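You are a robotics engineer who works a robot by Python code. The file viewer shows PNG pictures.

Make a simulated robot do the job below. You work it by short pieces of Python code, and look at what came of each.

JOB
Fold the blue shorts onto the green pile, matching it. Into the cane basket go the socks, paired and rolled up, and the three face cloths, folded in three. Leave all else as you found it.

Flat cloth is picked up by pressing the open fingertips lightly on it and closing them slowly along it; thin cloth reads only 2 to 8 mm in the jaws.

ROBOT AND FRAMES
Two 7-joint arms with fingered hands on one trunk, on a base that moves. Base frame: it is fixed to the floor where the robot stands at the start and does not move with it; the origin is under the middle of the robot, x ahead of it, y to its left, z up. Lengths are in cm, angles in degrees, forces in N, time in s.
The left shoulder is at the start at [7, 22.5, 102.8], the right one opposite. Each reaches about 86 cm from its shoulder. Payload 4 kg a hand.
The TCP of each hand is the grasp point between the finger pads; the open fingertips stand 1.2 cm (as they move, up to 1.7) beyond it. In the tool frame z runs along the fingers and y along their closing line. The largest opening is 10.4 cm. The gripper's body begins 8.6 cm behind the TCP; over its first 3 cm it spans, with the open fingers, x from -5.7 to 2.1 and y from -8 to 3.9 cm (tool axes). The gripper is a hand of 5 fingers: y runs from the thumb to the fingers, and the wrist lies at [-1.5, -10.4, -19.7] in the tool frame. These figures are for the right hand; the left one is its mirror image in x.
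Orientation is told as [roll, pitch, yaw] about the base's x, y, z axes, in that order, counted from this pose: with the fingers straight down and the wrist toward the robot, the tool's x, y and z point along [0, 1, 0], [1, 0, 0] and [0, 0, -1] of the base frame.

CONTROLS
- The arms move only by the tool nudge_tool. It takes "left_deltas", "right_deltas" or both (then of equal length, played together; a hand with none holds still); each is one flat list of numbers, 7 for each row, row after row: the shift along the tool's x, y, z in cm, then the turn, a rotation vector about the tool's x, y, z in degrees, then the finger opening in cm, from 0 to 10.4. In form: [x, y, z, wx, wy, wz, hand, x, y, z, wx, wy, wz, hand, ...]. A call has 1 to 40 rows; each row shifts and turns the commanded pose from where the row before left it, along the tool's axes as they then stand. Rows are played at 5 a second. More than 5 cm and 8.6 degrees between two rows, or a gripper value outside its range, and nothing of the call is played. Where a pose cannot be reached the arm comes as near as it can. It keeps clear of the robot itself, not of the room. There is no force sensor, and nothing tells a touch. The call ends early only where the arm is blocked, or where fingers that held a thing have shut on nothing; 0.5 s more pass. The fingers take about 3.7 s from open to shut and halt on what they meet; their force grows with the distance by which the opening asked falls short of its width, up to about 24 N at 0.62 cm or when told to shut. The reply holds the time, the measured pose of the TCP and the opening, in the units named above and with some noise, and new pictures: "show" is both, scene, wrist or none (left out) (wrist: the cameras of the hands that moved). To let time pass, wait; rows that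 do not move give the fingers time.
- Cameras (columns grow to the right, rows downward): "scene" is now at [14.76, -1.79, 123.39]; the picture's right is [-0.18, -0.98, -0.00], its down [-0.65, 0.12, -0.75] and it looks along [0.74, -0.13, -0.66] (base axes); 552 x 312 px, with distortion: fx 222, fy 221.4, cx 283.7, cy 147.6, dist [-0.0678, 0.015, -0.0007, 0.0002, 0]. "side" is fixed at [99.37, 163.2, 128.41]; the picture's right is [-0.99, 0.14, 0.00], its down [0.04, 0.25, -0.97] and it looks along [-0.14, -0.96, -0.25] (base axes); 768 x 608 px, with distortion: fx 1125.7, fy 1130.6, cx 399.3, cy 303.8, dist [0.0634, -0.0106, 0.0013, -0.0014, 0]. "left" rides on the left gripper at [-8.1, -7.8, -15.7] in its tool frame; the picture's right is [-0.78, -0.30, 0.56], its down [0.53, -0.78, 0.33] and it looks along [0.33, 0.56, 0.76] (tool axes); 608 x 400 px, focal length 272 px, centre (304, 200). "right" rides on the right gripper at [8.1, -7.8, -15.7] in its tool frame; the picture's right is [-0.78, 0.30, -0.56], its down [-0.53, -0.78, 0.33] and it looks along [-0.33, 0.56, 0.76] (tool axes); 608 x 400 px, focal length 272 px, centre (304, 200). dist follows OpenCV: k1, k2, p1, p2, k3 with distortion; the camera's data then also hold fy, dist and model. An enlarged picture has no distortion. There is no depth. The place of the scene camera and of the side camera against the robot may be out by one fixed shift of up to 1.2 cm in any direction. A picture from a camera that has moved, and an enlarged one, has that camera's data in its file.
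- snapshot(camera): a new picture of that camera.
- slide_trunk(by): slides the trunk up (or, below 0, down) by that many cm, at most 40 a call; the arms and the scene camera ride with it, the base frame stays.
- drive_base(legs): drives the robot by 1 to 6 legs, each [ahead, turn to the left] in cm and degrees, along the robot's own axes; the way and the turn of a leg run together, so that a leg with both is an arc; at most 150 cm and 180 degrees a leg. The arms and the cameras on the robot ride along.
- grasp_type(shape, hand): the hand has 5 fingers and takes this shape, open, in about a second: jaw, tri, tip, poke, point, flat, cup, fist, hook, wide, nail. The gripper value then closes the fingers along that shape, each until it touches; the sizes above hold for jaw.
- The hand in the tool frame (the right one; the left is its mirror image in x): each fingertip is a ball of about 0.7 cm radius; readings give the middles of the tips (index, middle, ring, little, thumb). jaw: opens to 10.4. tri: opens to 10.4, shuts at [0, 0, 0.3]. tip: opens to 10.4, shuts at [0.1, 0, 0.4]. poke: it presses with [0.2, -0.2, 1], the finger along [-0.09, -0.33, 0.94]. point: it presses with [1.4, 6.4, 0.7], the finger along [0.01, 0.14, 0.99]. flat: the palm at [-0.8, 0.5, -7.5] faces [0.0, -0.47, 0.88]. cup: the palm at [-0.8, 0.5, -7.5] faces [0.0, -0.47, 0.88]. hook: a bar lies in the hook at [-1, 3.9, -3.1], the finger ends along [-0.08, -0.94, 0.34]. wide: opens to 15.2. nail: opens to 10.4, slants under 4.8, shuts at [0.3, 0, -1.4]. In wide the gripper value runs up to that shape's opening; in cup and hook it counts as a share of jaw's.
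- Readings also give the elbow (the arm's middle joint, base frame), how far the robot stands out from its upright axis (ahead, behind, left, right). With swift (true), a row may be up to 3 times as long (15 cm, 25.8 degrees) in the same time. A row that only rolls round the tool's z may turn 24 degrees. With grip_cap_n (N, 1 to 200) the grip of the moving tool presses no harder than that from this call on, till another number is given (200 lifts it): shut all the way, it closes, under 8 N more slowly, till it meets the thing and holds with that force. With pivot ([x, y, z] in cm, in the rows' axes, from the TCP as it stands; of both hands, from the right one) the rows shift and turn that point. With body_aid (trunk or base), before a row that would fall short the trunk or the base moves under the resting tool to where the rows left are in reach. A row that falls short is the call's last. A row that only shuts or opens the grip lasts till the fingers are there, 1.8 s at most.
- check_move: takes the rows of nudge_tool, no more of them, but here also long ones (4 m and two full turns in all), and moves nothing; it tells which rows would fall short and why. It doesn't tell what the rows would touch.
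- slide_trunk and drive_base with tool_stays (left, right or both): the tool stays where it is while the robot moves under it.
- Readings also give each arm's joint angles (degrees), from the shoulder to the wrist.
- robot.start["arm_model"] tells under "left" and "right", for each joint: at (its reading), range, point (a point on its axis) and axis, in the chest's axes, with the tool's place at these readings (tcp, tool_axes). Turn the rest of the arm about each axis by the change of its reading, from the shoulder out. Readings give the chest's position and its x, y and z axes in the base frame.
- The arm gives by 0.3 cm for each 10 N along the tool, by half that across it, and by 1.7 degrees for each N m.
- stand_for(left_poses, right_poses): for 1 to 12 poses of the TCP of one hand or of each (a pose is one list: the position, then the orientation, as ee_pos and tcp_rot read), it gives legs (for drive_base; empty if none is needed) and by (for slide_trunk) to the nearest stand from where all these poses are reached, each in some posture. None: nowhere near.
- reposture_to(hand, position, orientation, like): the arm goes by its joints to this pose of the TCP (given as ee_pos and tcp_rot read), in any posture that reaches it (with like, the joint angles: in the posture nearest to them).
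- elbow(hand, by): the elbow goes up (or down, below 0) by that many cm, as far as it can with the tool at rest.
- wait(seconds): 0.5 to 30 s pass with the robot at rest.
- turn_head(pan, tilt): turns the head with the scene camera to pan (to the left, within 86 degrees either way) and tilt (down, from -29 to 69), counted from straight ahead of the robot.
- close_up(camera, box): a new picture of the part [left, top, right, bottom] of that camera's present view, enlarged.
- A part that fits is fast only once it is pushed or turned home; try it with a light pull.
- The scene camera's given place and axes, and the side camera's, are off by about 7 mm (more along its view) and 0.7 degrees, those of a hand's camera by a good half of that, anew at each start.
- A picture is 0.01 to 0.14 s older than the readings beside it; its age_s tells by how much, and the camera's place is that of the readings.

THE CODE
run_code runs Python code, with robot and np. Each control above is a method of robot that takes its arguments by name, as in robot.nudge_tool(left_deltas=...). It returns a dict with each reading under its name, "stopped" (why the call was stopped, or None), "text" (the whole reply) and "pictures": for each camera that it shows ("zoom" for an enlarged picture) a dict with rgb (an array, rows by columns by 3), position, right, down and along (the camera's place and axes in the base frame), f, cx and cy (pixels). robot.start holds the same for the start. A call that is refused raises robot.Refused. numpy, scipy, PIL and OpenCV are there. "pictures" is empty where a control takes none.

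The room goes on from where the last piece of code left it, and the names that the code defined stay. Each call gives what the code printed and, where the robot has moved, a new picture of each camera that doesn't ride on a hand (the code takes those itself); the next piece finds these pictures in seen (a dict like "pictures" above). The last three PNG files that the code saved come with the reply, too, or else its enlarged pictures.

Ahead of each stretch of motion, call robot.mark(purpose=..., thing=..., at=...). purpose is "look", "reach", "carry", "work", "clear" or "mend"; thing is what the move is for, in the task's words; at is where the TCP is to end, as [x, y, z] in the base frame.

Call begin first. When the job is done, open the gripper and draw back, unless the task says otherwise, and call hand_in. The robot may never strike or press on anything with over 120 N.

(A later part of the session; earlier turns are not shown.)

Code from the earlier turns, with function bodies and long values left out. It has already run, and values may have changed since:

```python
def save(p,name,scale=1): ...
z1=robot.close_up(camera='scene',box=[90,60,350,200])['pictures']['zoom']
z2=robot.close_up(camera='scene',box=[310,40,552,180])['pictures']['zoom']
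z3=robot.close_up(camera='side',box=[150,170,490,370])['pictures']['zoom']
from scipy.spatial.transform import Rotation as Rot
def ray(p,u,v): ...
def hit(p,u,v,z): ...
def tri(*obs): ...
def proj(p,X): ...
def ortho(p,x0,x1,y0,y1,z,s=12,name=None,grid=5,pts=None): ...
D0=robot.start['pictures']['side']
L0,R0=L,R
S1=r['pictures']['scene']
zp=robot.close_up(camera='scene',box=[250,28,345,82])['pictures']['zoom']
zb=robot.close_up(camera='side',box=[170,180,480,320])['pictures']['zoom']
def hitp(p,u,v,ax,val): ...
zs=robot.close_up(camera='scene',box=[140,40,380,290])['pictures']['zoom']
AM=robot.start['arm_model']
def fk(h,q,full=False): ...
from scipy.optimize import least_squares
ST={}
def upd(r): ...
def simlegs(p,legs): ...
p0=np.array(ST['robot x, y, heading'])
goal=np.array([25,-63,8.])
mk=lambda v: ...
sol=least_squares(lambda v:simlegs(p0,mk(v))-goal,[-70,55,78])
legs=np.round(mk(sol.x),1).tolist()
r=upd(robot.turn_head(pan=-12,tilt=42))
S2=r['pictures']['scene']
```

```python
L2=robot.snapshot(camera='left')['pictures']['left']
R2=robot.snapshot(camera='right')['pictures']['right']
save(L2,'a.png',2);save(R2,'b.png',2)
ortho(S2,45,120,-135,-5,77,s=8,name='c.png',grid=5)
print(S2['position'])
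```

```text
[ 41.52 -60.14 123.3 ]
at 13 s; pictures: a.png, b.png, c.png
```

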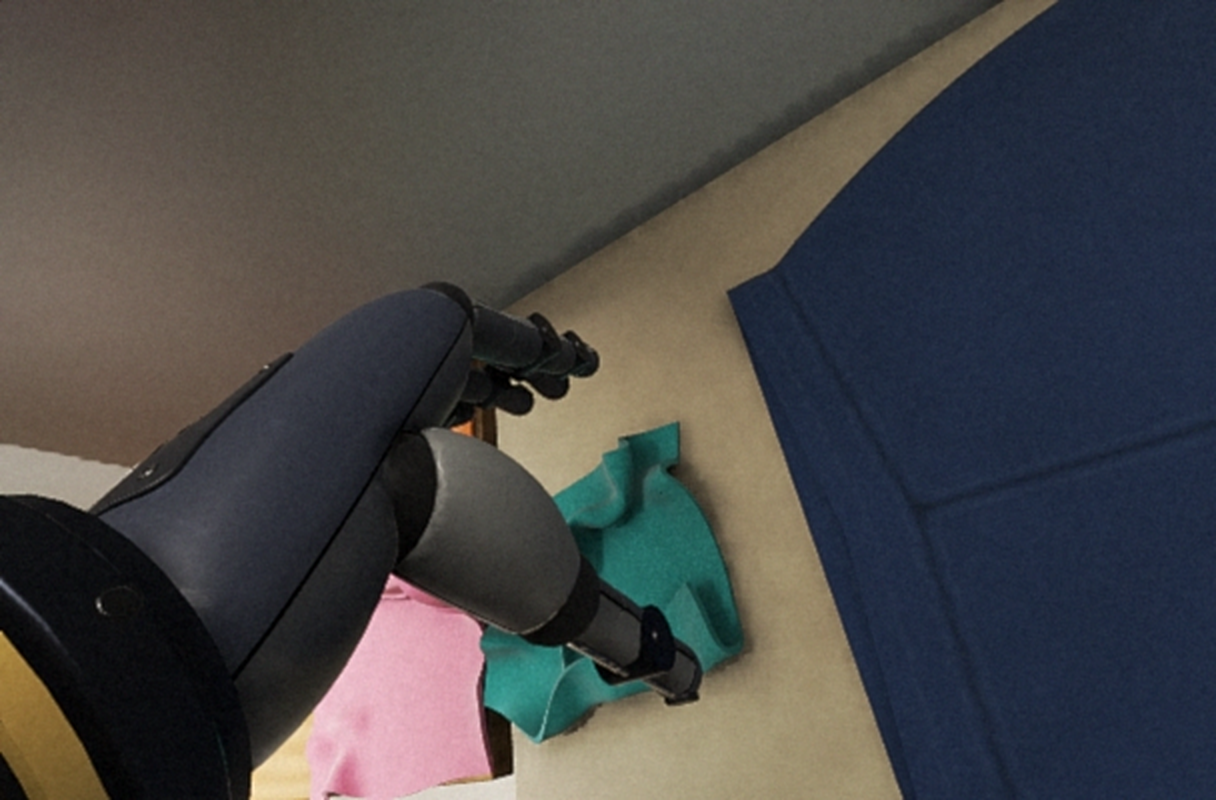

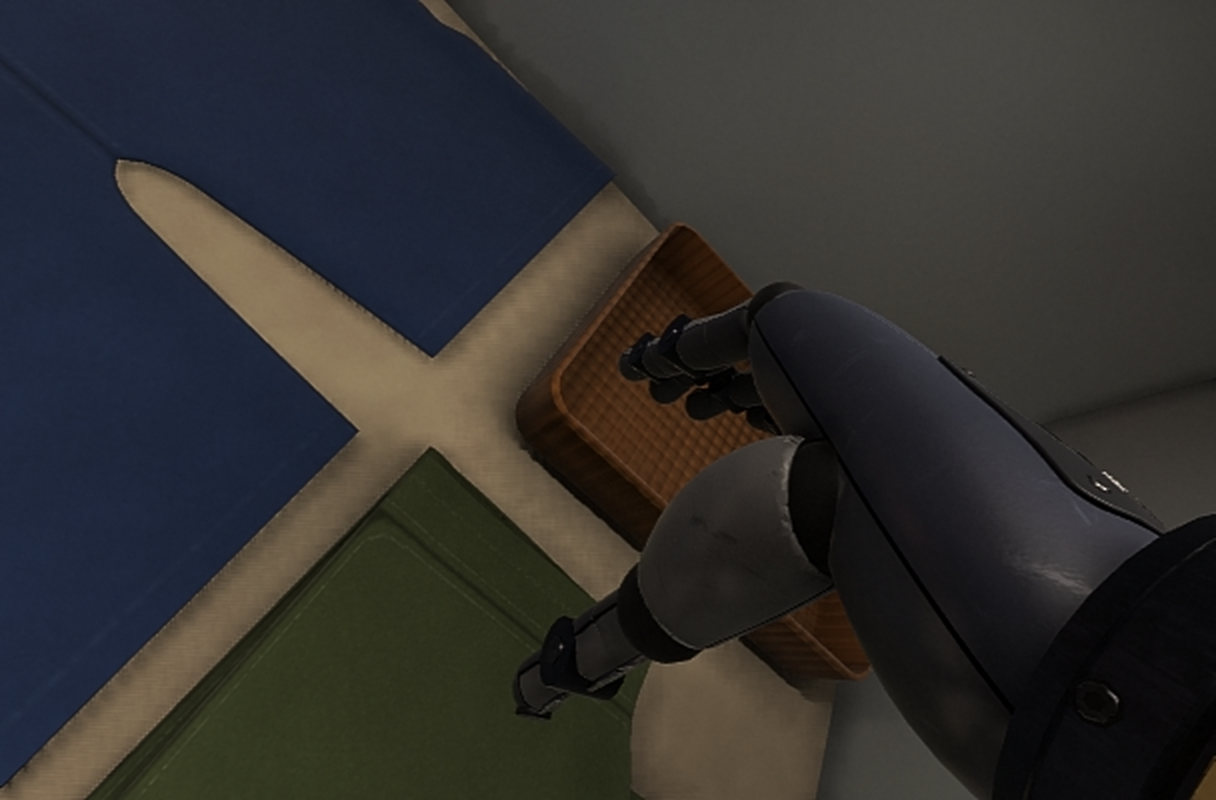

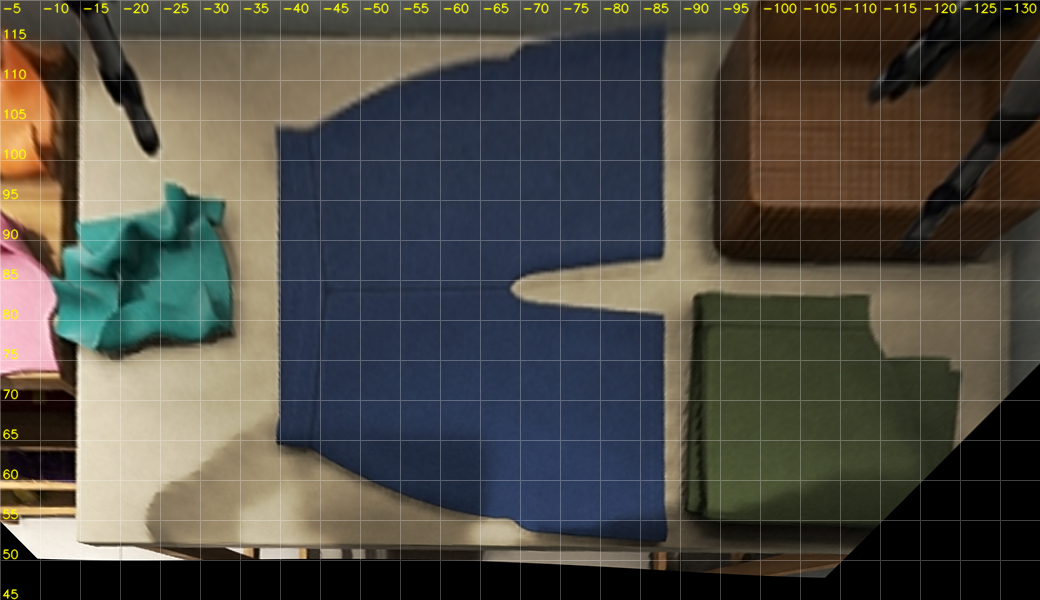

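```python
za=robot.close_up(camera='scene',box=[180,95,400,220])['pictures']['zoom']
zc=robot.close_up(camera='scene',box=[300,140,552,312])['pictures']['zoom']
zd=robot.close_up(camera='side',box=[280,130,480,290])['pictures']['zoom']
print(za['rgb'].shape,zc['rgb'].shape,zd['rgb'].shape)
save(za,'a.png',2);save(zc,'b.png',2);save(zd,'c.png',1.5)
```

```text
(315, 552, 3) (315, 552, 3) (608, 768, 3)
at 13 s; pictures: a.png, b.png, c.png
```

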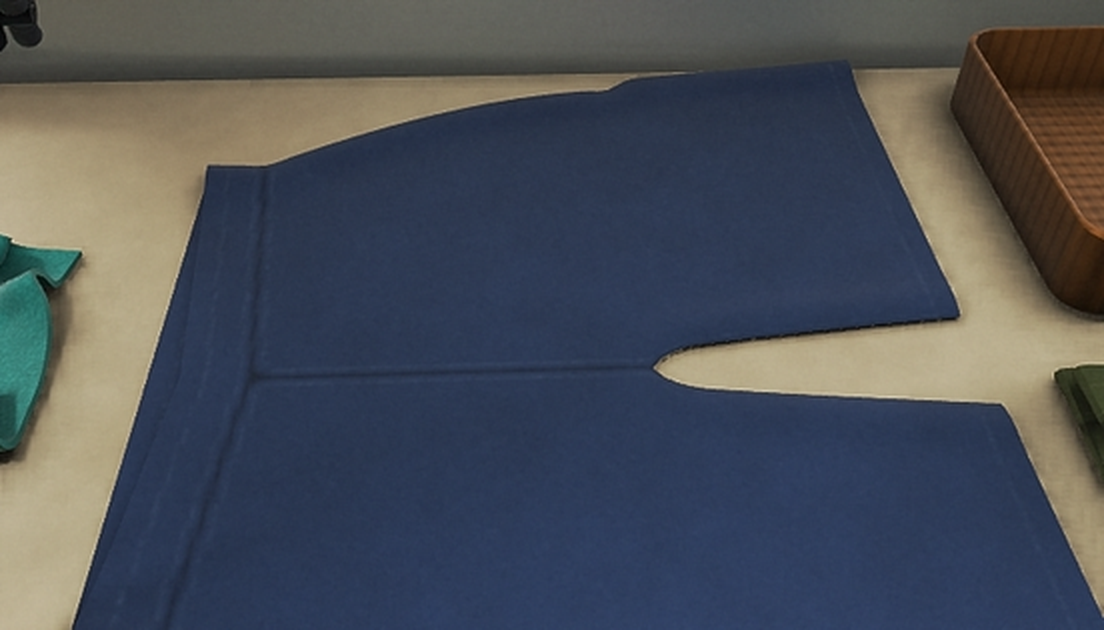

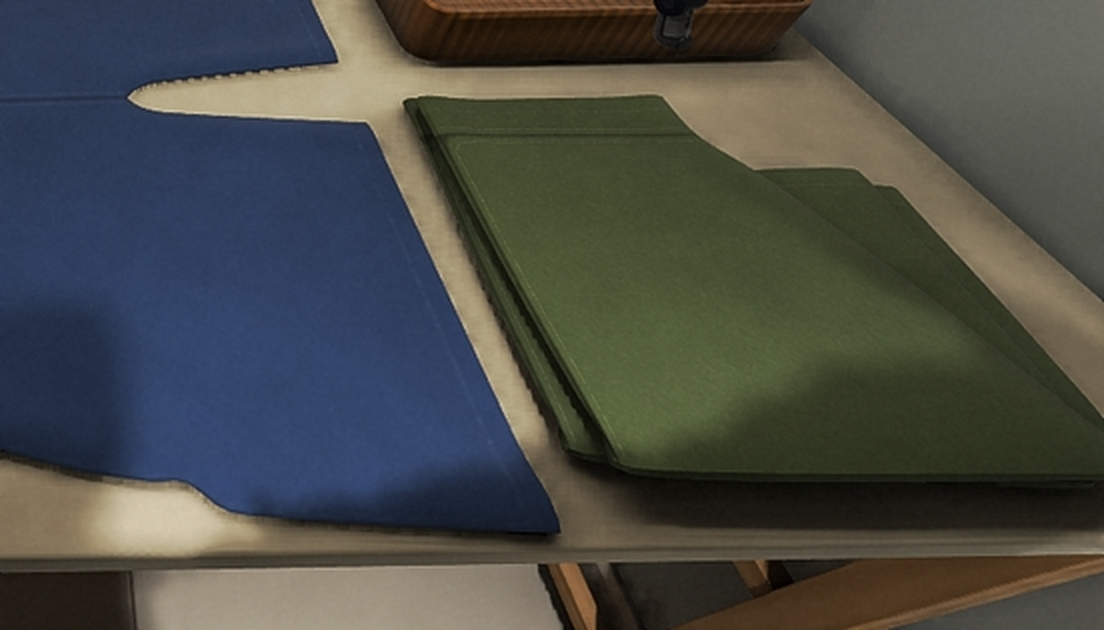

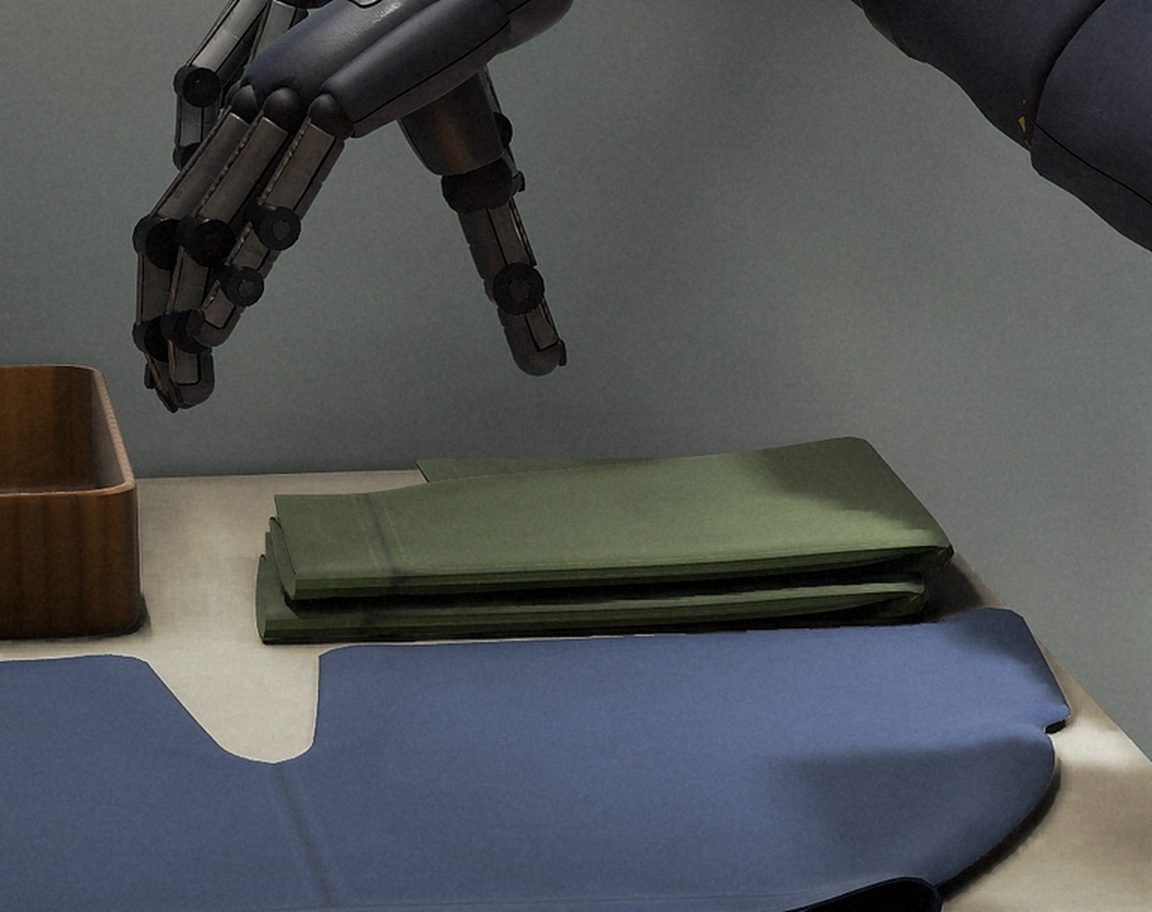

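```python
R00=np.array([[0,1,0],[1,0,0],[0,0,-1.]]).T
def rotm(rpy): return Rot.from_euler('xyz',rpy,degrees=True).as_matrix()@R00
def rpy_of(T): return Rot.from_matrix(T@R00.T).as_euler('xyz',degrees=True)
def pose(h,s=None):
    s=s or ST
    return np.array(s[h+'_ee_pos'],float),rotm(s[h+'_tcp_rot'])
def tips(h,s=None):
    s=s or ST
    P,T=pose(h,s);return P+np.array(s[h+'_fingertips'])@T.T
CAL={c:np.zeros(6) for c in['scene','side','left','right']}
def corr(p,c,e=None):
    e=CAL[c] if e is None else e
    M=np.array([p['right'],p['down'],p['along']]).T
    M2=M@Rot.from_rotvec(np.radians(e[3:])).as_matrix()
    q=dict(p);q['position']=np.array(p['position'])+M@e[:3];q['right'],q['down'],q['along']=M2.T
    return q
tl,tr=tips('left'),tips('right')
tl0,tr0=tips('left',robot.start),tips('right',robot.start)
def O(p,c,u,v,k=1,s=1.): return (p,c,u/k,v/k,s)
sc,sd='scene','side'
FE={
'junction':[O(L2,'left',921,509,2),O(R0,'right',515,157,1.6),O(za,sc,254,378,2),O(z2,sc,113,158,1,1.5),O(zs,sc,352,158,2,1.5)],
'waistfar':[O(L2,'left',728,291,2),O(R0,'right',521,50,1.6),O(za,sc,207,166,2),O(z2,sc,49,113),O(zs,sc,238,139,2)],
'hem_in_far':[O(R2,'right',433,357,2),O(za,sc,958,316,2),O(z2,sc,297,128)],
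'hem_in_near':[O(R2,'right',358,430,2),O(za,sc,1003,405,2),O(zd,sd,322,651,1.5,4)],
'hem_out_far':[O(R2,'right',614,179,2),O(za,sc,849,61,2),O(z2,sc,219,74),O(zb,sd,28,450,1.5,3)],
'hem_out_near':[O(zc,sc,559,531,2),O(z2,sc,472,238),O(zp,sc,537,503,1.8,3),O(zd,sd,1022,616,1.5,5)],
'crotch':[O(R2,'right',118,160,2),O(za,sc,653,368,2),O(zd,sd,274,764,1.5,3),O(z2,sc,225,145)],
'pile_waist':[O(R2,'right',431,447,2),O(zc,sc,416,98,2),O(zd,sd,296,574,1.5,3)],
'pile_waist2':[O(zc,sc,663,96,2),O(zd,sd,274,495,1.5,2)],
'tcorner':[O(S2,sc,80,595,2,.7),O(zs,sc,293,421,2),O(D0,sd,541,331),O(z1,sc,451,268)],
'tealc':[O(L2,'left',678,422,2),O(za,sc,81,251,2),O(R0,'right',462,41,1.6,2)],
'pinkNL':[O(L0,'left',573,307,1.6),O(z1,sc,273,187),O(z3,sd,667,553,1,2),O(S2,sc,24,406,2)],
'pinkFL':[O(L0,'left',505,156,1.6),O(z1,sc,287,109),O(z3,sd,287,566,1,2),O(S2,sc,152,288,2)],
}
KN=[(tl[4],O(zd,sd,537,352,1.5,4)),(tl[4],O(L2,'left',680,678,2,2)),(tl[0],O(L2,'left',580,357,2,2)),(tl[1],O(L2,'left',551,381,2,2)),(tl[2],O(L2,'left',516,398,2,2)),
(tr[4],O(R2,'right',535,692,2,2)),(tr[0],O(R2,'right',640,360,2,2)),(tr[1],O(R2,'right',668,386,2,2)),(tr[2],O(R2,'right',703,403,2,2)),
(tr[4],O(zc,sc,673,33,2,2)),(tl[4],O(S2,sc,347,259,2,1)),(tl0[4],O(z1,sc,205,160,1,2)),(tr0[4],O(z2,sc,361,258,1,2)),(tr0[4],O(D0,sd,580,243,1,2))]
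def bundle():
    names=list(FE);cams=list(CAL)
    X0=np.array([tri(*[(o[0],o[2],o[3]) for o in FE[n]])[0] for n in names])
    def res(v):
        E={c:v[6*i:6*i+6] for i,c in enumerate(cams)};X=v[24:].reshape(-1,3);out=[]
        for n,x in zip(names,X):
            for p,c,u,w,s in FE[n]: out+=list((proj(corr(p,c,E[c]),x)-[u,w])/s)
        for x,(p,c,u,w,s) in KN: out+=list((proj(corr(p,c,E[c]),x)-[u,w])/s)
        for c in cams:
            k=(.9,.7) if c in(sc,sd) else (.35,.4)
            out+=list(E[c][:3]/k[0])+list(E[c][3:]/k[1])
        return np.array(out)
    s=least_squares(res,np.r_[np.zeros(24),X0.ravel()],loss='soft_l1')
    for i,c in enumerate(cams): CAL[c]=s.x[6*i:6*i+6];print(c,CAL[c].round(2))
    X=s.x[24:].reshape(-1,3)
    for n,x in zip(names,X): print(n,x.round(2),[np.round(proj(corr(p,c),x)-[u,w],1).tolist() for p,c,u,w,_ in FE[n]])
    print([np.round(proj(corr(p,c),x)-[u,w],1).tolist() for x,(p,c,u,w,_) in KN])
    return dict(zip(names,X))
PT=bundle()
```

```text
scene [-0.55  0.4   0.23 -0.4  -0.85  0.25]
side [-0.06  1.05 -0.2  -0.   -0.56  0.17]
left [ 0.05  0.33  0.64 -0.07  0.04  0.01]
right [-0.04  0.25  0.61  0.28 -0.13 -0.21]
junction [ 83.34 -44.4   76.1 ] [[0.1, -0.0], [-0.3, -0.4], [0.1, -0.1], [1.5, 0.7], [-1.9, 0.4]]
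waistfar [102.63 -38.2   76.75] [[-0.2, 0.4], [-0.6, -0.4], [1.0, 0.3], [0.2, -0.7], [-0.4, -0.1]]
hem_in_far [ 87.3  -86.18  75.92] [[0.0, -0.2], [0.1, -0.1], [0.1, 0.4]]
hem_in_near [ 80.18 -86.3   76.18] [[0.1, 0.9], [-0.5, -0.5], [1.2, -0.1]]
hem_out_far [115.03 -86.19  76.38] [[1.2, -0.3], [0.2, 0.6], [-1.9, -0.4], [3.6, 0.4]]
hem_out_near [ 52.14 -86.69  76.29] [[-0.5, -0.2], [1.0, 0.2], [0.4, -0.7], [-1.6, 5.1]]
crotch [ 83.53 -67.34  76.01] [[0.3, -0.2], [-0.1, 0.0], [0.4, -1.9], [-0.1, 1.4]]
pile_waist [ 81.13 -89.84  78.59] [[-1.0, 0.8], [0.1, -2.5], [-2.9, 0.6]]
pile_waist2 [  80.42 -109.13   78.38] [[-0.0, 0.1], [-0.1, -0.2]]
tcorner [ 51.79 -12.07  75.36] [[-0.0, -0.0], [-3.0, -0.2], [1.2, 1.4], [1.4, -0.4]]
tealc [ 94.01 -31.62  76.64] [[-0.2, -0.1], [-0.0, 0.3], [1.1, -0.1]]
pinkNL [72.6  12.51 76.12] [[0.8, 0.6], [-0.2, -1.1], [-1.5, 0.2], [-0.4, 0.8]]
pinkFL [96.37 11.18 76.  ] [[-0.5, -1.0], [0.0, 0.1], [0.5, 0.5], [0.1, 0.5]]
[[1.0, -4.6], [-1.4, -1.7], [1.3, 1.8], [1.0, 0.4], [-0.4, 0.3], [3.1, -4.5], [-2.1, 1.7], [-0.8, 0.1], [0.2, 1.0], [-0.4, 0.4], [0.6, 0.7], [-0.5, -0.0], [-0.6, 0.8], [-4.7, -50.2]]
at 13 s; pictures: none, as the robot has not moved
```

```python
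KN=KN[:-1];PT=bundle()
from scipy.spatial.transform import Slerp
CMD={}
def sync(h=None):
    for k in ([h] if h else ['left','right']):
        P,T=pose(k);CMD[k]=[P,T,CMD[k][2] if k in CMD else 10.4]
sync()
def W(p=None,r=None,g=None,n=None): return dict(p=p,r=r,g=g,n=n)
def resolve(h,wps):
    P,T,g=CMD[h];out=[(P,T,g,0)]
    for w in wps:
        if w['p'] is not None:P=np.array(w['p'],float)
        if w['r'] is not None:T=np.array(w['r']) if np.ndim(w['r'])==2 else rotm(w['r'])
        if w['g'] is not None:g=w['g']
        out.append((P,T,g,w['n']))
    return out
def plan(left=None,right=None,v=3.5,w=7.5):
    R_={h:resolve(h,x) for h,x in(('left',left),('right',right)) if x}
    m=len(next(iter(R_.values())));seq={h:[R_[h][0][:3]] for h in R_}
    for i in range(1,m):
        n=1;ex=[R_[h][i][3] for h in R_ if R_[h][i][3]]
        for h in R_:
            a,b=R_[h][i-1],R_[h][i]
            n=max(n,np.ceil(np.linalg.norm(b[0]-a[0])/(4.9 if ex else v)-1e-6),np.ceil(np.degrees(Rot.from_matrix(a[1].T@b[1]).magnitude())/(8.5 if ex else w)-1e-6))
        n=int(max([n]+ex))
        for h in R_:
            a,b=R_[h][i-1],R_[h][i];rv=Rot.from_matrix(a[1].T@b[1]).as_rotvec()
            for j in range(1,n+1):
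                t=j/n;seq[h].append((a[0]+(b[0]-a[0])*t,a[1]@Rot.from_rotvec(rv*t).as_matrix(),a[2]+(b[2]-a[2])*t))
    rows={}
    for h,s in seq.items():
        rows[h]=[list(a[1].T@(b[0]-a[0]))+list(np.degrees(Rot.from_matrix(a[1].T@b[1]).as_rotvec()))+[float(np.clip(b[2],0,15.2))] for a,b in zip(s[:-1],s[1:])]
    return rows,seq
def flat(r): return [round(float(x),4) for row in r for x in row]
def check(left=None,right=None,**k):
    rows,seq=plan(left,right,**k)
    r=robot.check_move(**{h+'_deltas':flat(x[:40]) for h,x in rows.items()});print(len(next(iter(rows.values()))),'rows:',r['text']);return r
def status(hs=('left','right')):
    for h in hs:
        P,T=pose(h)
        print(h,'pos',P,'rot',ST[h+'_tcp_rot'],'w',ST[h+'_grip_width'],'err',(P-CMD[h][0]).round(2),round(np.degrees(Rot.from_matrix(T.T@CMD[h][1]).magnitude()),1),'q',ST[h+'_joint angles'],'elb',ST[h+'_elbow'])
        print('   tips',ST[h+'_fingertips'],'low z',(tips(h)[:,2]-.7).round(2))
    print('t',ST['time_s'],'base',ST['robot x, y, heading'],'chest z',ST['chest position'][2])
def go(left=None,right=None,v=3.5,w=7.5,quiet=False,**kw):
    rows,seq=plan(left,right,v,w);N=len(next(iter(rows.values())))
    for i in range(0,N,40):
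        r=upd(robot.nudge_tool(**{h+'_deltas':flat(x[i:i+40]) for h,x in rows.items()},**kw))
        for h in rows: CMD[h]=list(seq[h][min(i+40,N)])
        extra=[l for l in r['text'].split('\n') if l.split(':')[0] not in r]
        if extra: print(extra)
        if r['stopped']:
            status(list(rows))
            for h in rows: sync(h)
            raise RuntimeError('stopped')
    if not quiet: status(list(rows))
    return r
def snap(c): return corr(robot.snapshot(camera=c)['pictures'][c],c)
def zoom(c,box): return corr(robot.close_up(camera=c,box=[int(b) for b in box])['pictures']['zoom'],c)
def zoom_at(c,X,half):
    p=robot.snapshot(camera=c)['pictures'][c];H,Wd=p['rgb'].shape[:2]
    u,v=proj(corr(p,c),X);d=np.linalg.norm(np.array(X)-p['position']);a=max(p['f']*half/d,Wd/12);a=min(a,Wd/2);b=a*H/Wd
    u=np.clip(u,a,Wd-a);v=np.clip(v,b,H-b)
    return zoom(c,[u-a,v-b,u+a,v+b])
ortho(corr(S2,'scene'),45,120,-135,-5,76,s=8,name='a.png',grid=5)
check(left=[W([101,-44.5,82],[0,0,0],5.6),W([101,-44.5,77])],right=[W([109.8,-81.5,82],[0,0,0],5.6),W([109.8,-81.5,77])])
```

```text
scene [-0.57  0.43  0.25 -0.39 -0.84  0.25]
side [ 0.03  1.08 -0.3  -0.02 -0.59  0.39]
left [ 0.05  0.33  0.63 -0.07  0.05  0.02]
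right [-0.05  0.24  0.61  0.26 -0.13 -0.22]
junction [ 83.33 -44.41  76.08] [[0.1, -0.0], [-0.3, -0.4], [0.1, -0.1], [1.5, 0.7], [-1.9, 0.4]]
waistfar [102.63 -38.2   76.73] [[-0.2, 0.4], [-0.6, -0.3], [1.0, 0.3], [0.2, -0.7], [-0.5, -0.1]]
hem_in_far [ 87.29 -86.18  75.91] [[-0.0, -0.2], [0.1, -0.1], [0.1, 0.4]]
hem_in_near [ 80.17 -86.3   76.15] [[0.1, 0.9], [-0.5, -0.5], [1.0, -0.2]]
hem_out_far [114.95 -86.18  76.43] [[1.1, -0.3], [0.3, 0.5], [-1.8, -0.4], [4.5, 1.0]]
hem_out_near [ 52.13 -86.69  76.26] [[-0.5, -0.2], [0.9, 0.2], [0.3, -0.5], [-2.0, 3.1]]
crotch [ 83.52 -67.34  75.99] [[0.3, -0.2], [-0.1, 0.0], [0.5, -2.2], [-0.1, 1.5]]
pile_waist [ 81.12 -89.84  78.56] [[-1.0, 0.9], [0.1, -2.5], [-3.3, 0.5]]
pile_waist2 [  80.4  -109.11   78.37] [[-0.0, 0.2], [-0.2, -0.3]]
tcorner [ 51.81 -12.06  75.3 ] [[0.0, -0.0], [-3.1, -0.0], [1.1, 0.8], [1.2, -0.3]]
tealc [ 94.02 -31.62  76.61] [[-0.1, -0.1], [-0.0, 0.3], [1.1, -0.1]]
pinkNL [72.63 12.53 76.03] [[0.7, 0.7], [-0.3, -0.9], [-1.6, -0.0], [-0.2, 0.8]]
pinkFL [96.41 11.17 75.98] [[-0.5, -1.0], [0.0, 0.0], [0.6, 0.6], [0.1, 0.5]]
[[-0.5, -5.7], [-1.5, -1.8], [1.3, 1.8], [1.0, 0.4], [-0.4, 0.3], [3.2, -4.6], [-2.1, 1.6], [-0.8, 0.1], [0.2, 1.0], [-0.3, 0.3], [0.6, 0.6], [-0.6, -0.3], [-0.5, 0.6]]
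13 rows: right hand would fall short: row 10, 11, 12, 13 (row 10: joint 1, 2 at its end (1 is at the shoulder); short by 1.3 cm and 0.0 degrees; another posture of the arm reaches the last pose; with body_aid the robot looks for a place from which the rows are in reach)
left fingertips at the last pose, as now bent (base frame): [[106.8, -45.1, 76.8], [106.9, -43.4, 76.7], [107.0, -41.7, 77.1], [106.7, -40.2, 79.0], [95.1, -44.5, 76.9]]
right fingertips at the last pose, as now bent (base frame): [[115.6, -80.8, 76.7], [115.7, -82.5, 76.6], [115.7, -84.2, 77.0], [115.5, -85.7, 78.9], [103.9, -81.5, 76.8]]
at 13 s; pictures: scene, side, a.png
```

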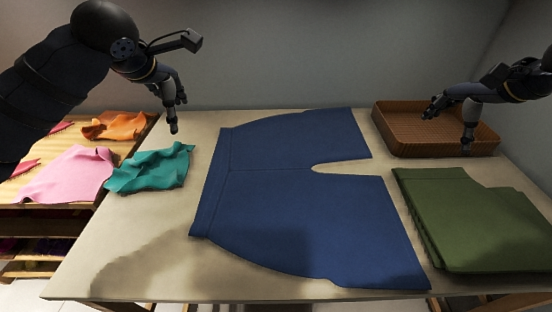

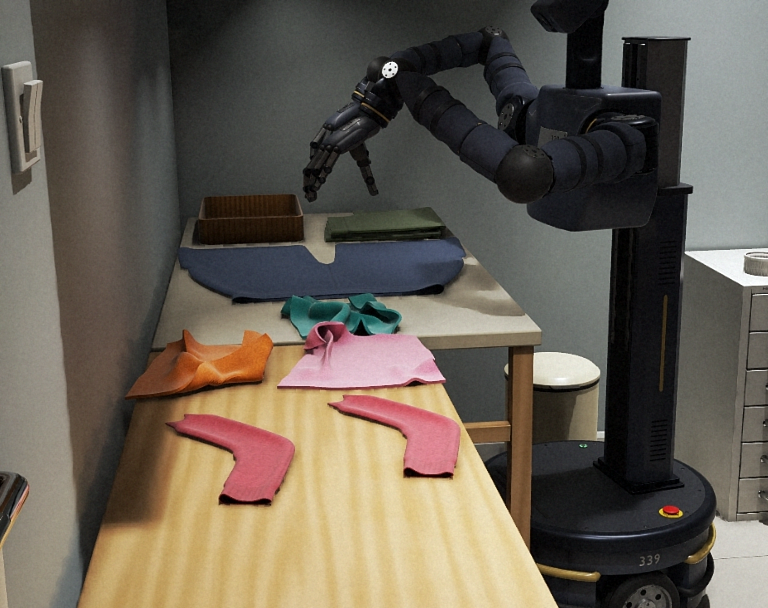

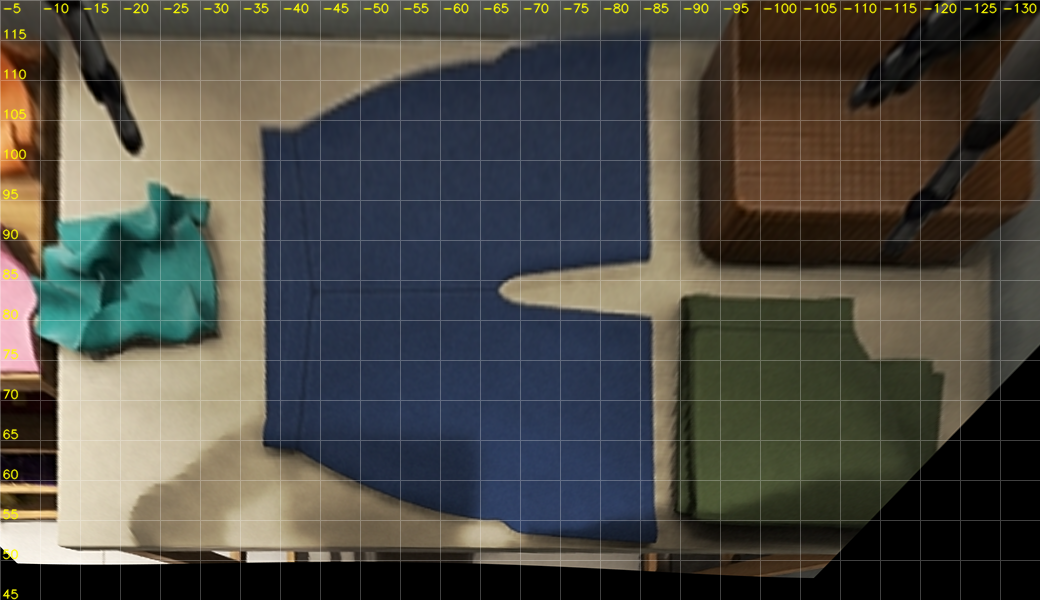

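```python
def chest(base=None,z=None):
    if base is None: return np.array(ST['chest position'],float),np.array(ST['chest axes']).T
    return np.array([base[0],base[1],z or ST['chest position'][2]]),Rot.from_euler('z',base[2],degrees=True).as_matrix()
def fkw(h,q,ch=None):
    c,C=ch or chest();P,T,pts=fk(h,q,True);return c+C@P,C@T,[c+C@p for p in pts]
def ik(h,P,T,q0,ch=None,wreg=.003):
    T=rotm(T) if np.ndim(T)==1 else T
    rg=np.array(AM[h]['range']);q0=np.clip(q0,rg[:,0]+3.1,rg[:,1]-3.1)
    def f(q):
        p,t,_=fkw(h,q,ch);return np.r_[p-P,np.degrees(Rot.from_matrix(t.T@T).as_rotvec())*.5,wreg*(q-q0)]
    s=least_squares(f,q0,bounds=(rg[:,0]+3,rg[:,1]-3));return s.x,float(np.linalg.norm(s.fun[:6]))
q0=np.array(ST['right_joint angles'])
for like in ([85,33,-60,70,57,-70,54],[80,40,-20,80,30,-70,30],[70,50,0,80,20,-50,0]):
    q,e=ik('right',[100,-81.5,88],[0,0,0],np.array(like,float));print(q.round(0),round(e,2),'elbow',fkw('right',q)[2][3].round(0))
    print([fkw('right',q0+(q-q0)*t)[0].round(0).tolist() for t in np.linspace(0,1,7)])
    print(ik('right',[109.8,-81.5,77],[0,0,0],q))
```

```text
[ 81.  48. -66.  79.  57. -76.  38.] 0.0 elbow [  65. -100.  100.]
[[78.0, -95.0, 94.0], [81.0, -98.0, 92.0], [84.0, -99.0, 89.0], [88.0, -97.0, 86.0], [92.0, -93.0, 85.0], [96.0, -87.0, 85.0], [100.0, -81.0, 88.0]]
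(array([ 77.17410564,  28.52945834, -67.16734726,  37.17839731,
        57.84412566, -55.6163364 ,  20.51627087]), 0.004684816639364145)
[ 63.  37. -32.  79.  38. -89.  26.] 0.0 elbow [ 66. -96.  92.]
[[78.0, -95.0, 94.0], [81.0, -98.0, 93.0], [86.0, -99.0, 91.0], [90.0, -98.0, 89.0], [94.0, -95.0, 87.0], [98.0, -89.0, 87.0], [100.0, -82.0, 88.0]]
(array([ 69.42677181,  22.98736123, -36.04808328,  37.17452799,
        34.24183187, -62.44915243,  12.85013393]), 0.004506445133974134)
[ 58.  27. -16.  79.  25. -95.  17.] 0.0 elbow [ 66. -91.  89.]
[[78.0, -95.0, 94.0], [82.0, -97.0, 94.0], [87.0, -99.0, 93.0], [91.0, -98.0, 91.0], [95.0, -95.0, 89.0], [99.0, -90.0, 88.0], [100.0, -82.0, 88.0]]
(array([ 66.94515288,  18.60939077, -19.85735703,  37.1708932 ,
        21.346429  , -64.9084402 ,   7.64877383]), 0.0044397120244572255)
at 13 s; pictures: none, as the robot has not moved
```

```python
q,e=ik('right',[99,-81.5,93],[0,0,0],np.array([68,40,-38,80,40,-88,28.]))
print(q.round(0),[fkw('right',q0+(q-q0)*t)[0].round(0).tolist() for t in np.linspace(0,1,7)])
robot.mark(purpose='reach',thing='blue shorts',at=[109.8,-81.5,77])
r=upd(robot.reposture_to(hand='right',position=[99,-81.5,93],orientation=[0,0,0],like=q.round(1).tolist()));sync();status()
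c=check(left=[W([97,-43,87],[0,0,0],6.8),W([101,-44.5,80],None,5.6),W([101,-44.5,76.5])],right=[W([107,-81.5,86],[0,0,0],6.8),W([109.8,-81.5,80],None,5.6),W([109.8,-81.5,76.5])])
if 'short' not in c['text']:
    go(left=[W([97,-43,87],[0,0,0],6.8),W([101,-44.5,80],None,5.6,n=3)],right=[W([107,-81.5,86],[0,0,0],6.8),W([109.8,-81.5,80],None,5.6,n=3)])
    save(snap('left'),'a.png',1.5);save(snap('right'),'b.png',1.5);save(zoom('side',[140,170,340,330]),'c.png')
```

```text
[ 71.  39. -37.  79.  43. -93.  28.] [[78.0, -95.0, 94.0], [81.0, -98.0, 93.0], [85.0, -99.0, 92.0], [89.0, -98.0, 90.0], [93.0, -94.0, 90.0], [97.0, -89.0, 90.0], [99.0, -82.0, 93.0]]
left pos [ 82.72 -36.47  96.03] rot [0.0, 0.1, 10.6] w 10.36 err [0. 0. 0.] 0.0 q [85.1, 33.3, -60.1, 99.1, 56.8, -98.1, 54.1] elb [54.5, -15.8, 101.5]
   tips [[-0.57, 5.76, 0.27], [1.09, 5.91, 0.42], [2.8, 6.01, -0.03], [4.31, 5.74, -1.92], [0.04, -5.85, 0.24]] low z [95.05 94.9  95.35 97.24 95.1 ]
right pos [ 98.99 -81.54  93.  ] rot [-0.2, 0.2, -0.1] w 10.36 err [0. 0. 0.] 0.0 q [70.3, 38.5, -35.8, 79.4, 42.1, -93.9, 27.8] elb [66.5, -96.3, 95.5]
   tips [[0.65, 5.77, 0.25], [-1.1, 5.92, 0.43], [-2.8, 5.92, 0.0], [-4.29, 5.6, -1.92], [0.01, -5.91, 0.15]] low z [92.03 91.85 92.29 94.22 92.17]
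t 16.4 base [26.68, -60.68, 10.8] chest z 102.9
10 rows: every row is in reach
left fingertips at the last pose, as now bent (base frame): [[106.8, -45.1, 76.3], [106.9, -43.4, 76.2], [107.0, -41.7, 76.6], [106.7, -40.2, 78.5], [95.1, -44.5, 76.4]]
right fingertips at the last pose, as now bent (base frame): [[115.7, -80.8, 76.3], [115.8, -82.5, 76.2], [115.8, -84.2, 76.5], [115.6, -85.7, 78.4], [104.0, -81.4, 76.3]]
left pos [100.94 -44.48  80.04] rot [0.0, -0.3, -0.1] w 5.54 err [-0.06  0.02  0.04] 0.3 q [78.5, 2.5, -65.8, 41.5, 48.2, -62.6, 27.5] elb [61.6, -31.8, 97.1]
   tips [[-0.59, 3.56, 0.41], [1.06, 3.48, 0.42], [2.63, 3.62, -0.04], [4.25, 3.7, -1.19], [0.01, -3.53, 0.3]] low z [78.95 78.94 79.4  80.55 79.02]
right pos [109.81 -81.39  80.09] rot [-0.1, -0.2, 0.0] w 5.54 err [0.01 0.11 0.09] 0.2 q [72.1, 24.2, -38.9, 39.0, 36.5, -65.3, 14.1] elb [69.1, -88.4, 95.0]
   tips [[0.56, 3.53, 0.39], [-1.1, 3.52, 0.41], [-2.73, 3.51, -0.05], [-4.27, 3.75, -1.31], [0.03, -3.51, 0.31]] low z [79.01 78.99 79.46 80.72 79.07]
t 18.8 base [26.68, -60.68, 10.8] chest z 102.9
at 19 s; pictures: scene, side, a.png, b.png, c.png
```

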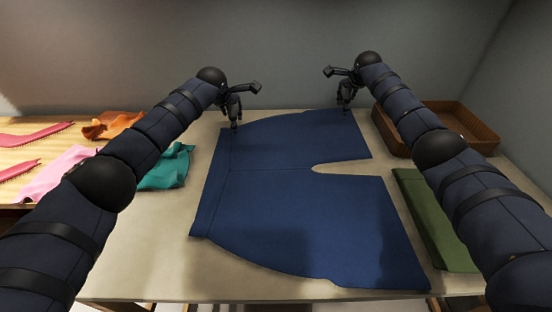

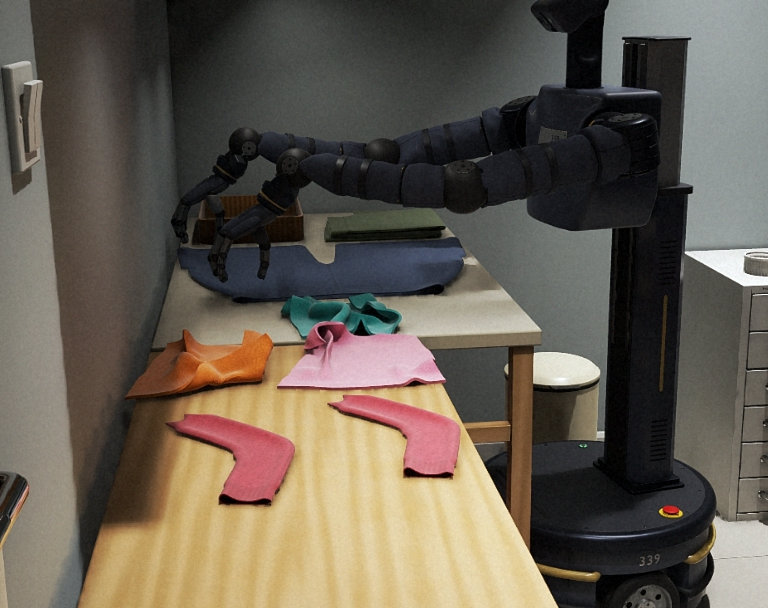

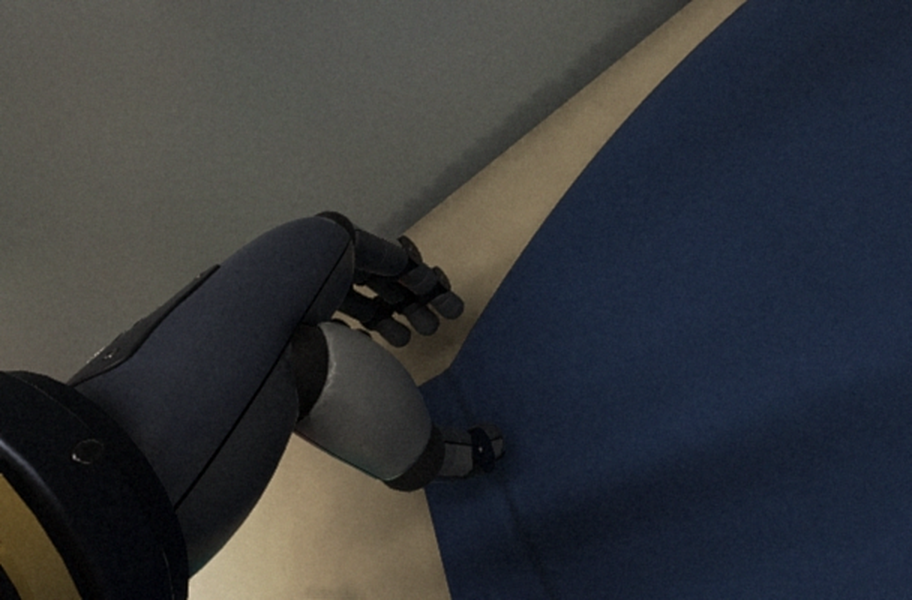

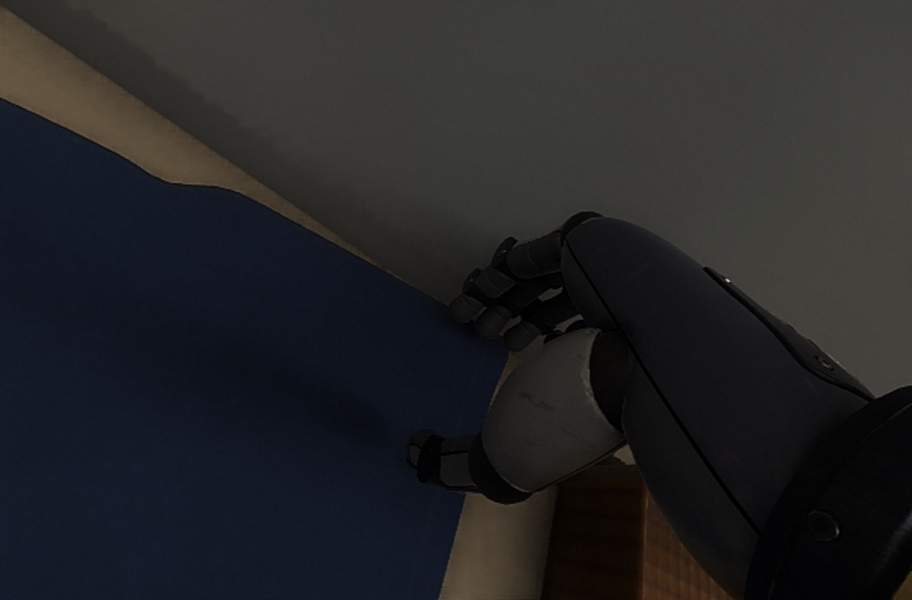

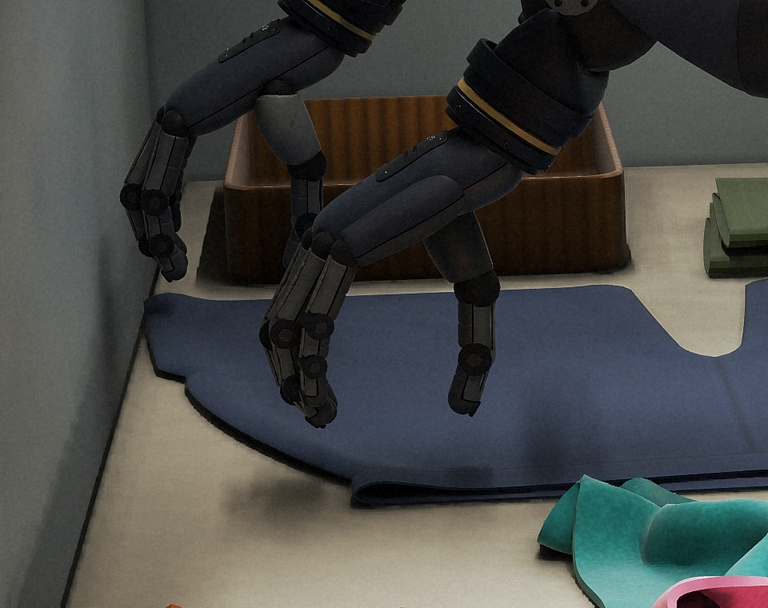

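```python
def bright(im,g=.6): return (255*(im/255.)**g).astype(np.uint8)
def hcat(*ims):
    H=max(i.shape[0] for i in ims);return np.hstack([np.pad(i,((0,H-i.shape[0]),(0,4),(0,0))) for i in ims])
a=ortho(snap('left'),90,115,-58,-33,76,s=20,pts=tips('left'));b=ortho(snap('right'),95,120,-92,-67,76,s=20,pts=tips('right'))
save(bright(hcat(a,b)),'a.png')
go(left=[W([101.2,-44.5,77.4],n=3),W([101.2,-44.5,76.6],n=2)],right=[W([109.8,-81.5,77.4],n=3),W([109.8,-81.5,76.7],n=2)])
save(zoom('side',[160,210,300,320]),'c.png')
```

```text
left pos [101.14 -44.52  77.26] rot [0.1, -0.4, -0.2] w 5.61 err [-0.06 -0.02  0.66] 0.5 q [76.3, 1.1, -65.9, 38.2, 47.1, -59.2, 26.6] elb [61.4, -32.6, 95.9]
   tips [[-0.59, 3.56, 0.41], [1.06, 3.48, 0.42], [2.63, 3.62, -0.04], [4.25, 3.7, -1.19], [-0.02, -3.68, 0.26]] low z [76.17 76.17 76.63 77.78 76.27]
right pos [109.84 -81.43  77.39] rot [-0.1, -0.6, 0.0] w 5.61 err [0.04 0.07 0.69] 0.6 q [69.9, 23.6, -38.6, 37.4, 36.0, -61.7, 13.9] elb [68.9, -88.1, 93.8]
   tips [[0.59, 3.56, 0.44], [-1.1, 3.52, 0.41], [-2.73, 3.51, -0.05], [-4.27, 3.75, -1.31], [0.03, -3.51, 0.31]] low z [76.29 76.32 76.78 78.05 76.34]
t 20.0 base [26.69, -60.68, 10.8] chest z 102.93
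at 20 s; pictures: scene, side, a.png, c.png
```

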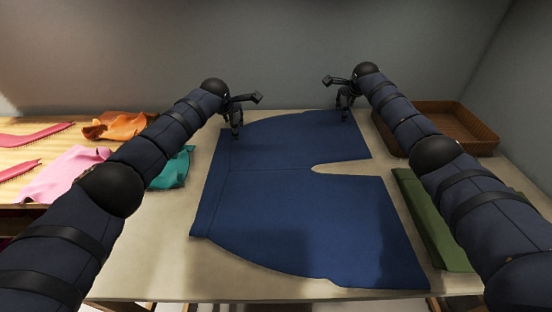

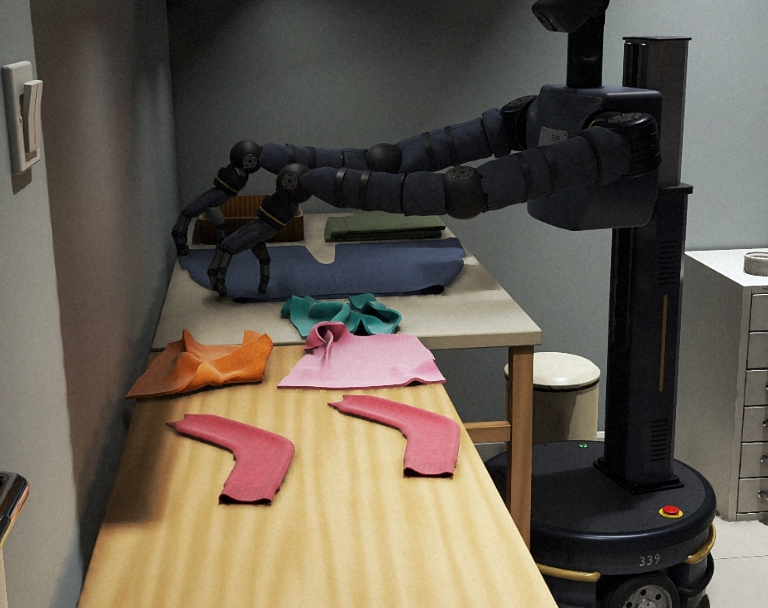

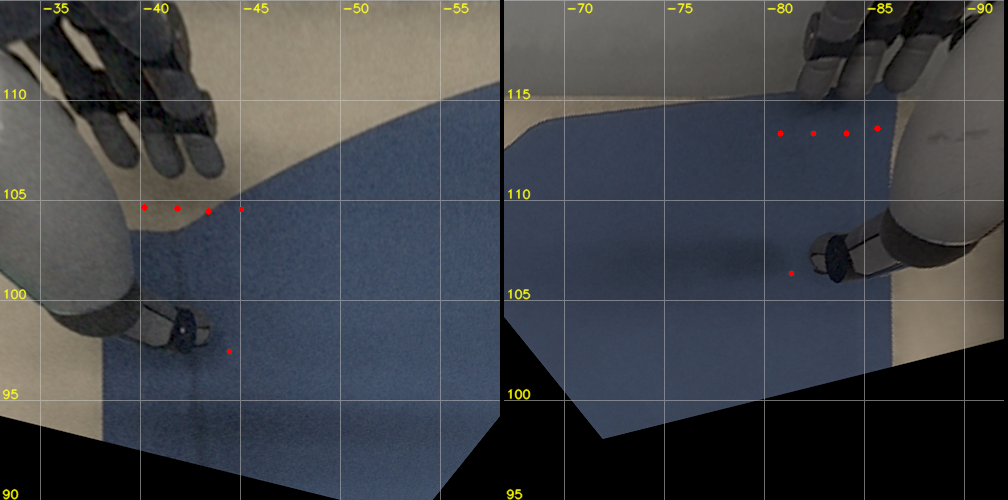

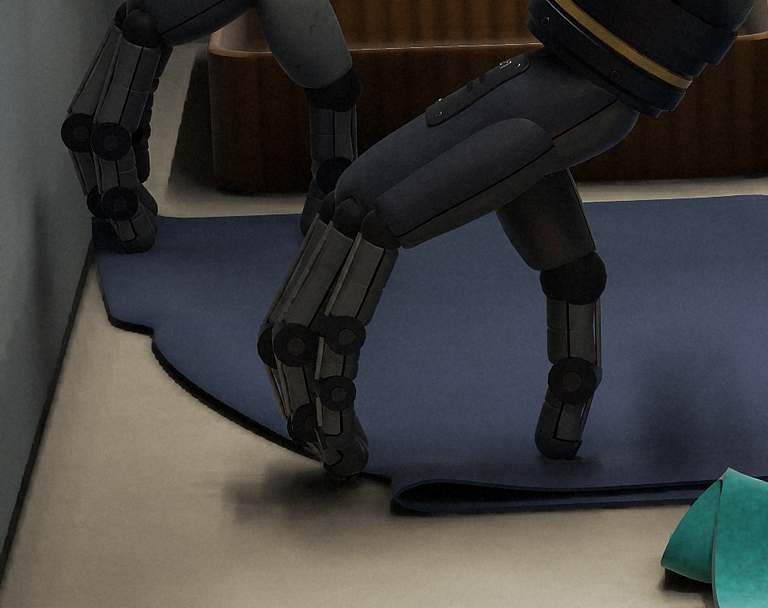

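```python
robot.mark(purpose='work',thing='blue shorts',at=[107,-81.5,77.2])
go(left=[W([101.0,-44.5,76.95],g=5.2,n=1),W([98.4,-44.5,76.95],g=0,n=13),W(n=2)],right=[W([109.6,-81.5,77.05],g=5.2,n=1),W([107.0,-81.5,77.05],g=0,n=13),W(n=2)])
save(zoom('side',[160,210,300,320]),'c.png')
save(bright(hcat(snap('left')['rgb'],snap('right')['rgb'])),'a.png')
```

```text
left pos [ 98.44 -44.55  77.31] rot [-0.1, -0.4, -0.1] w 1.02 err [ 0.04 -0.05  0.36] 0.4 q [74.5, 8.0, -68.8, 53.2, 46.3, -63.5, 34.4] elb [60.4, -28.8, 94.8]
   tips [[-0.45, 1.36, 0.42], [0.95, 1.12, 0.27], [2.7, 0.8, -0.07], [4.34, 1.0, -1.24], [-0.22, -0.04, -0.15]] low z [76.2  76.35 76.68 77.85 76.76]
right pos [107.09 -81.51  77.38] rot [0.0, -0.5, -0.1] w 0.96 err [ 0.09 -0.01  0.33] 0.5 q [63.7, 28.9, -37.9, 52.8, 35.4, -67.5, 19.8] elb [67.1, -91.3, 91.3]
   tips [[0.76, 1.32, 0.42], [-1.04, 1.22, 0.28], [-2.64, 0.82, 0.09], [-4.29, 1.04, -1.15], [0.25, 0.14, -0.23]] low z [76.27 76.41 76.6  77.84 76.91]
t 23.7 base [26.68, -60.68, 10.8] chest z 102.92
at 24 s; pictures: scene, side, c.png, a.png
```

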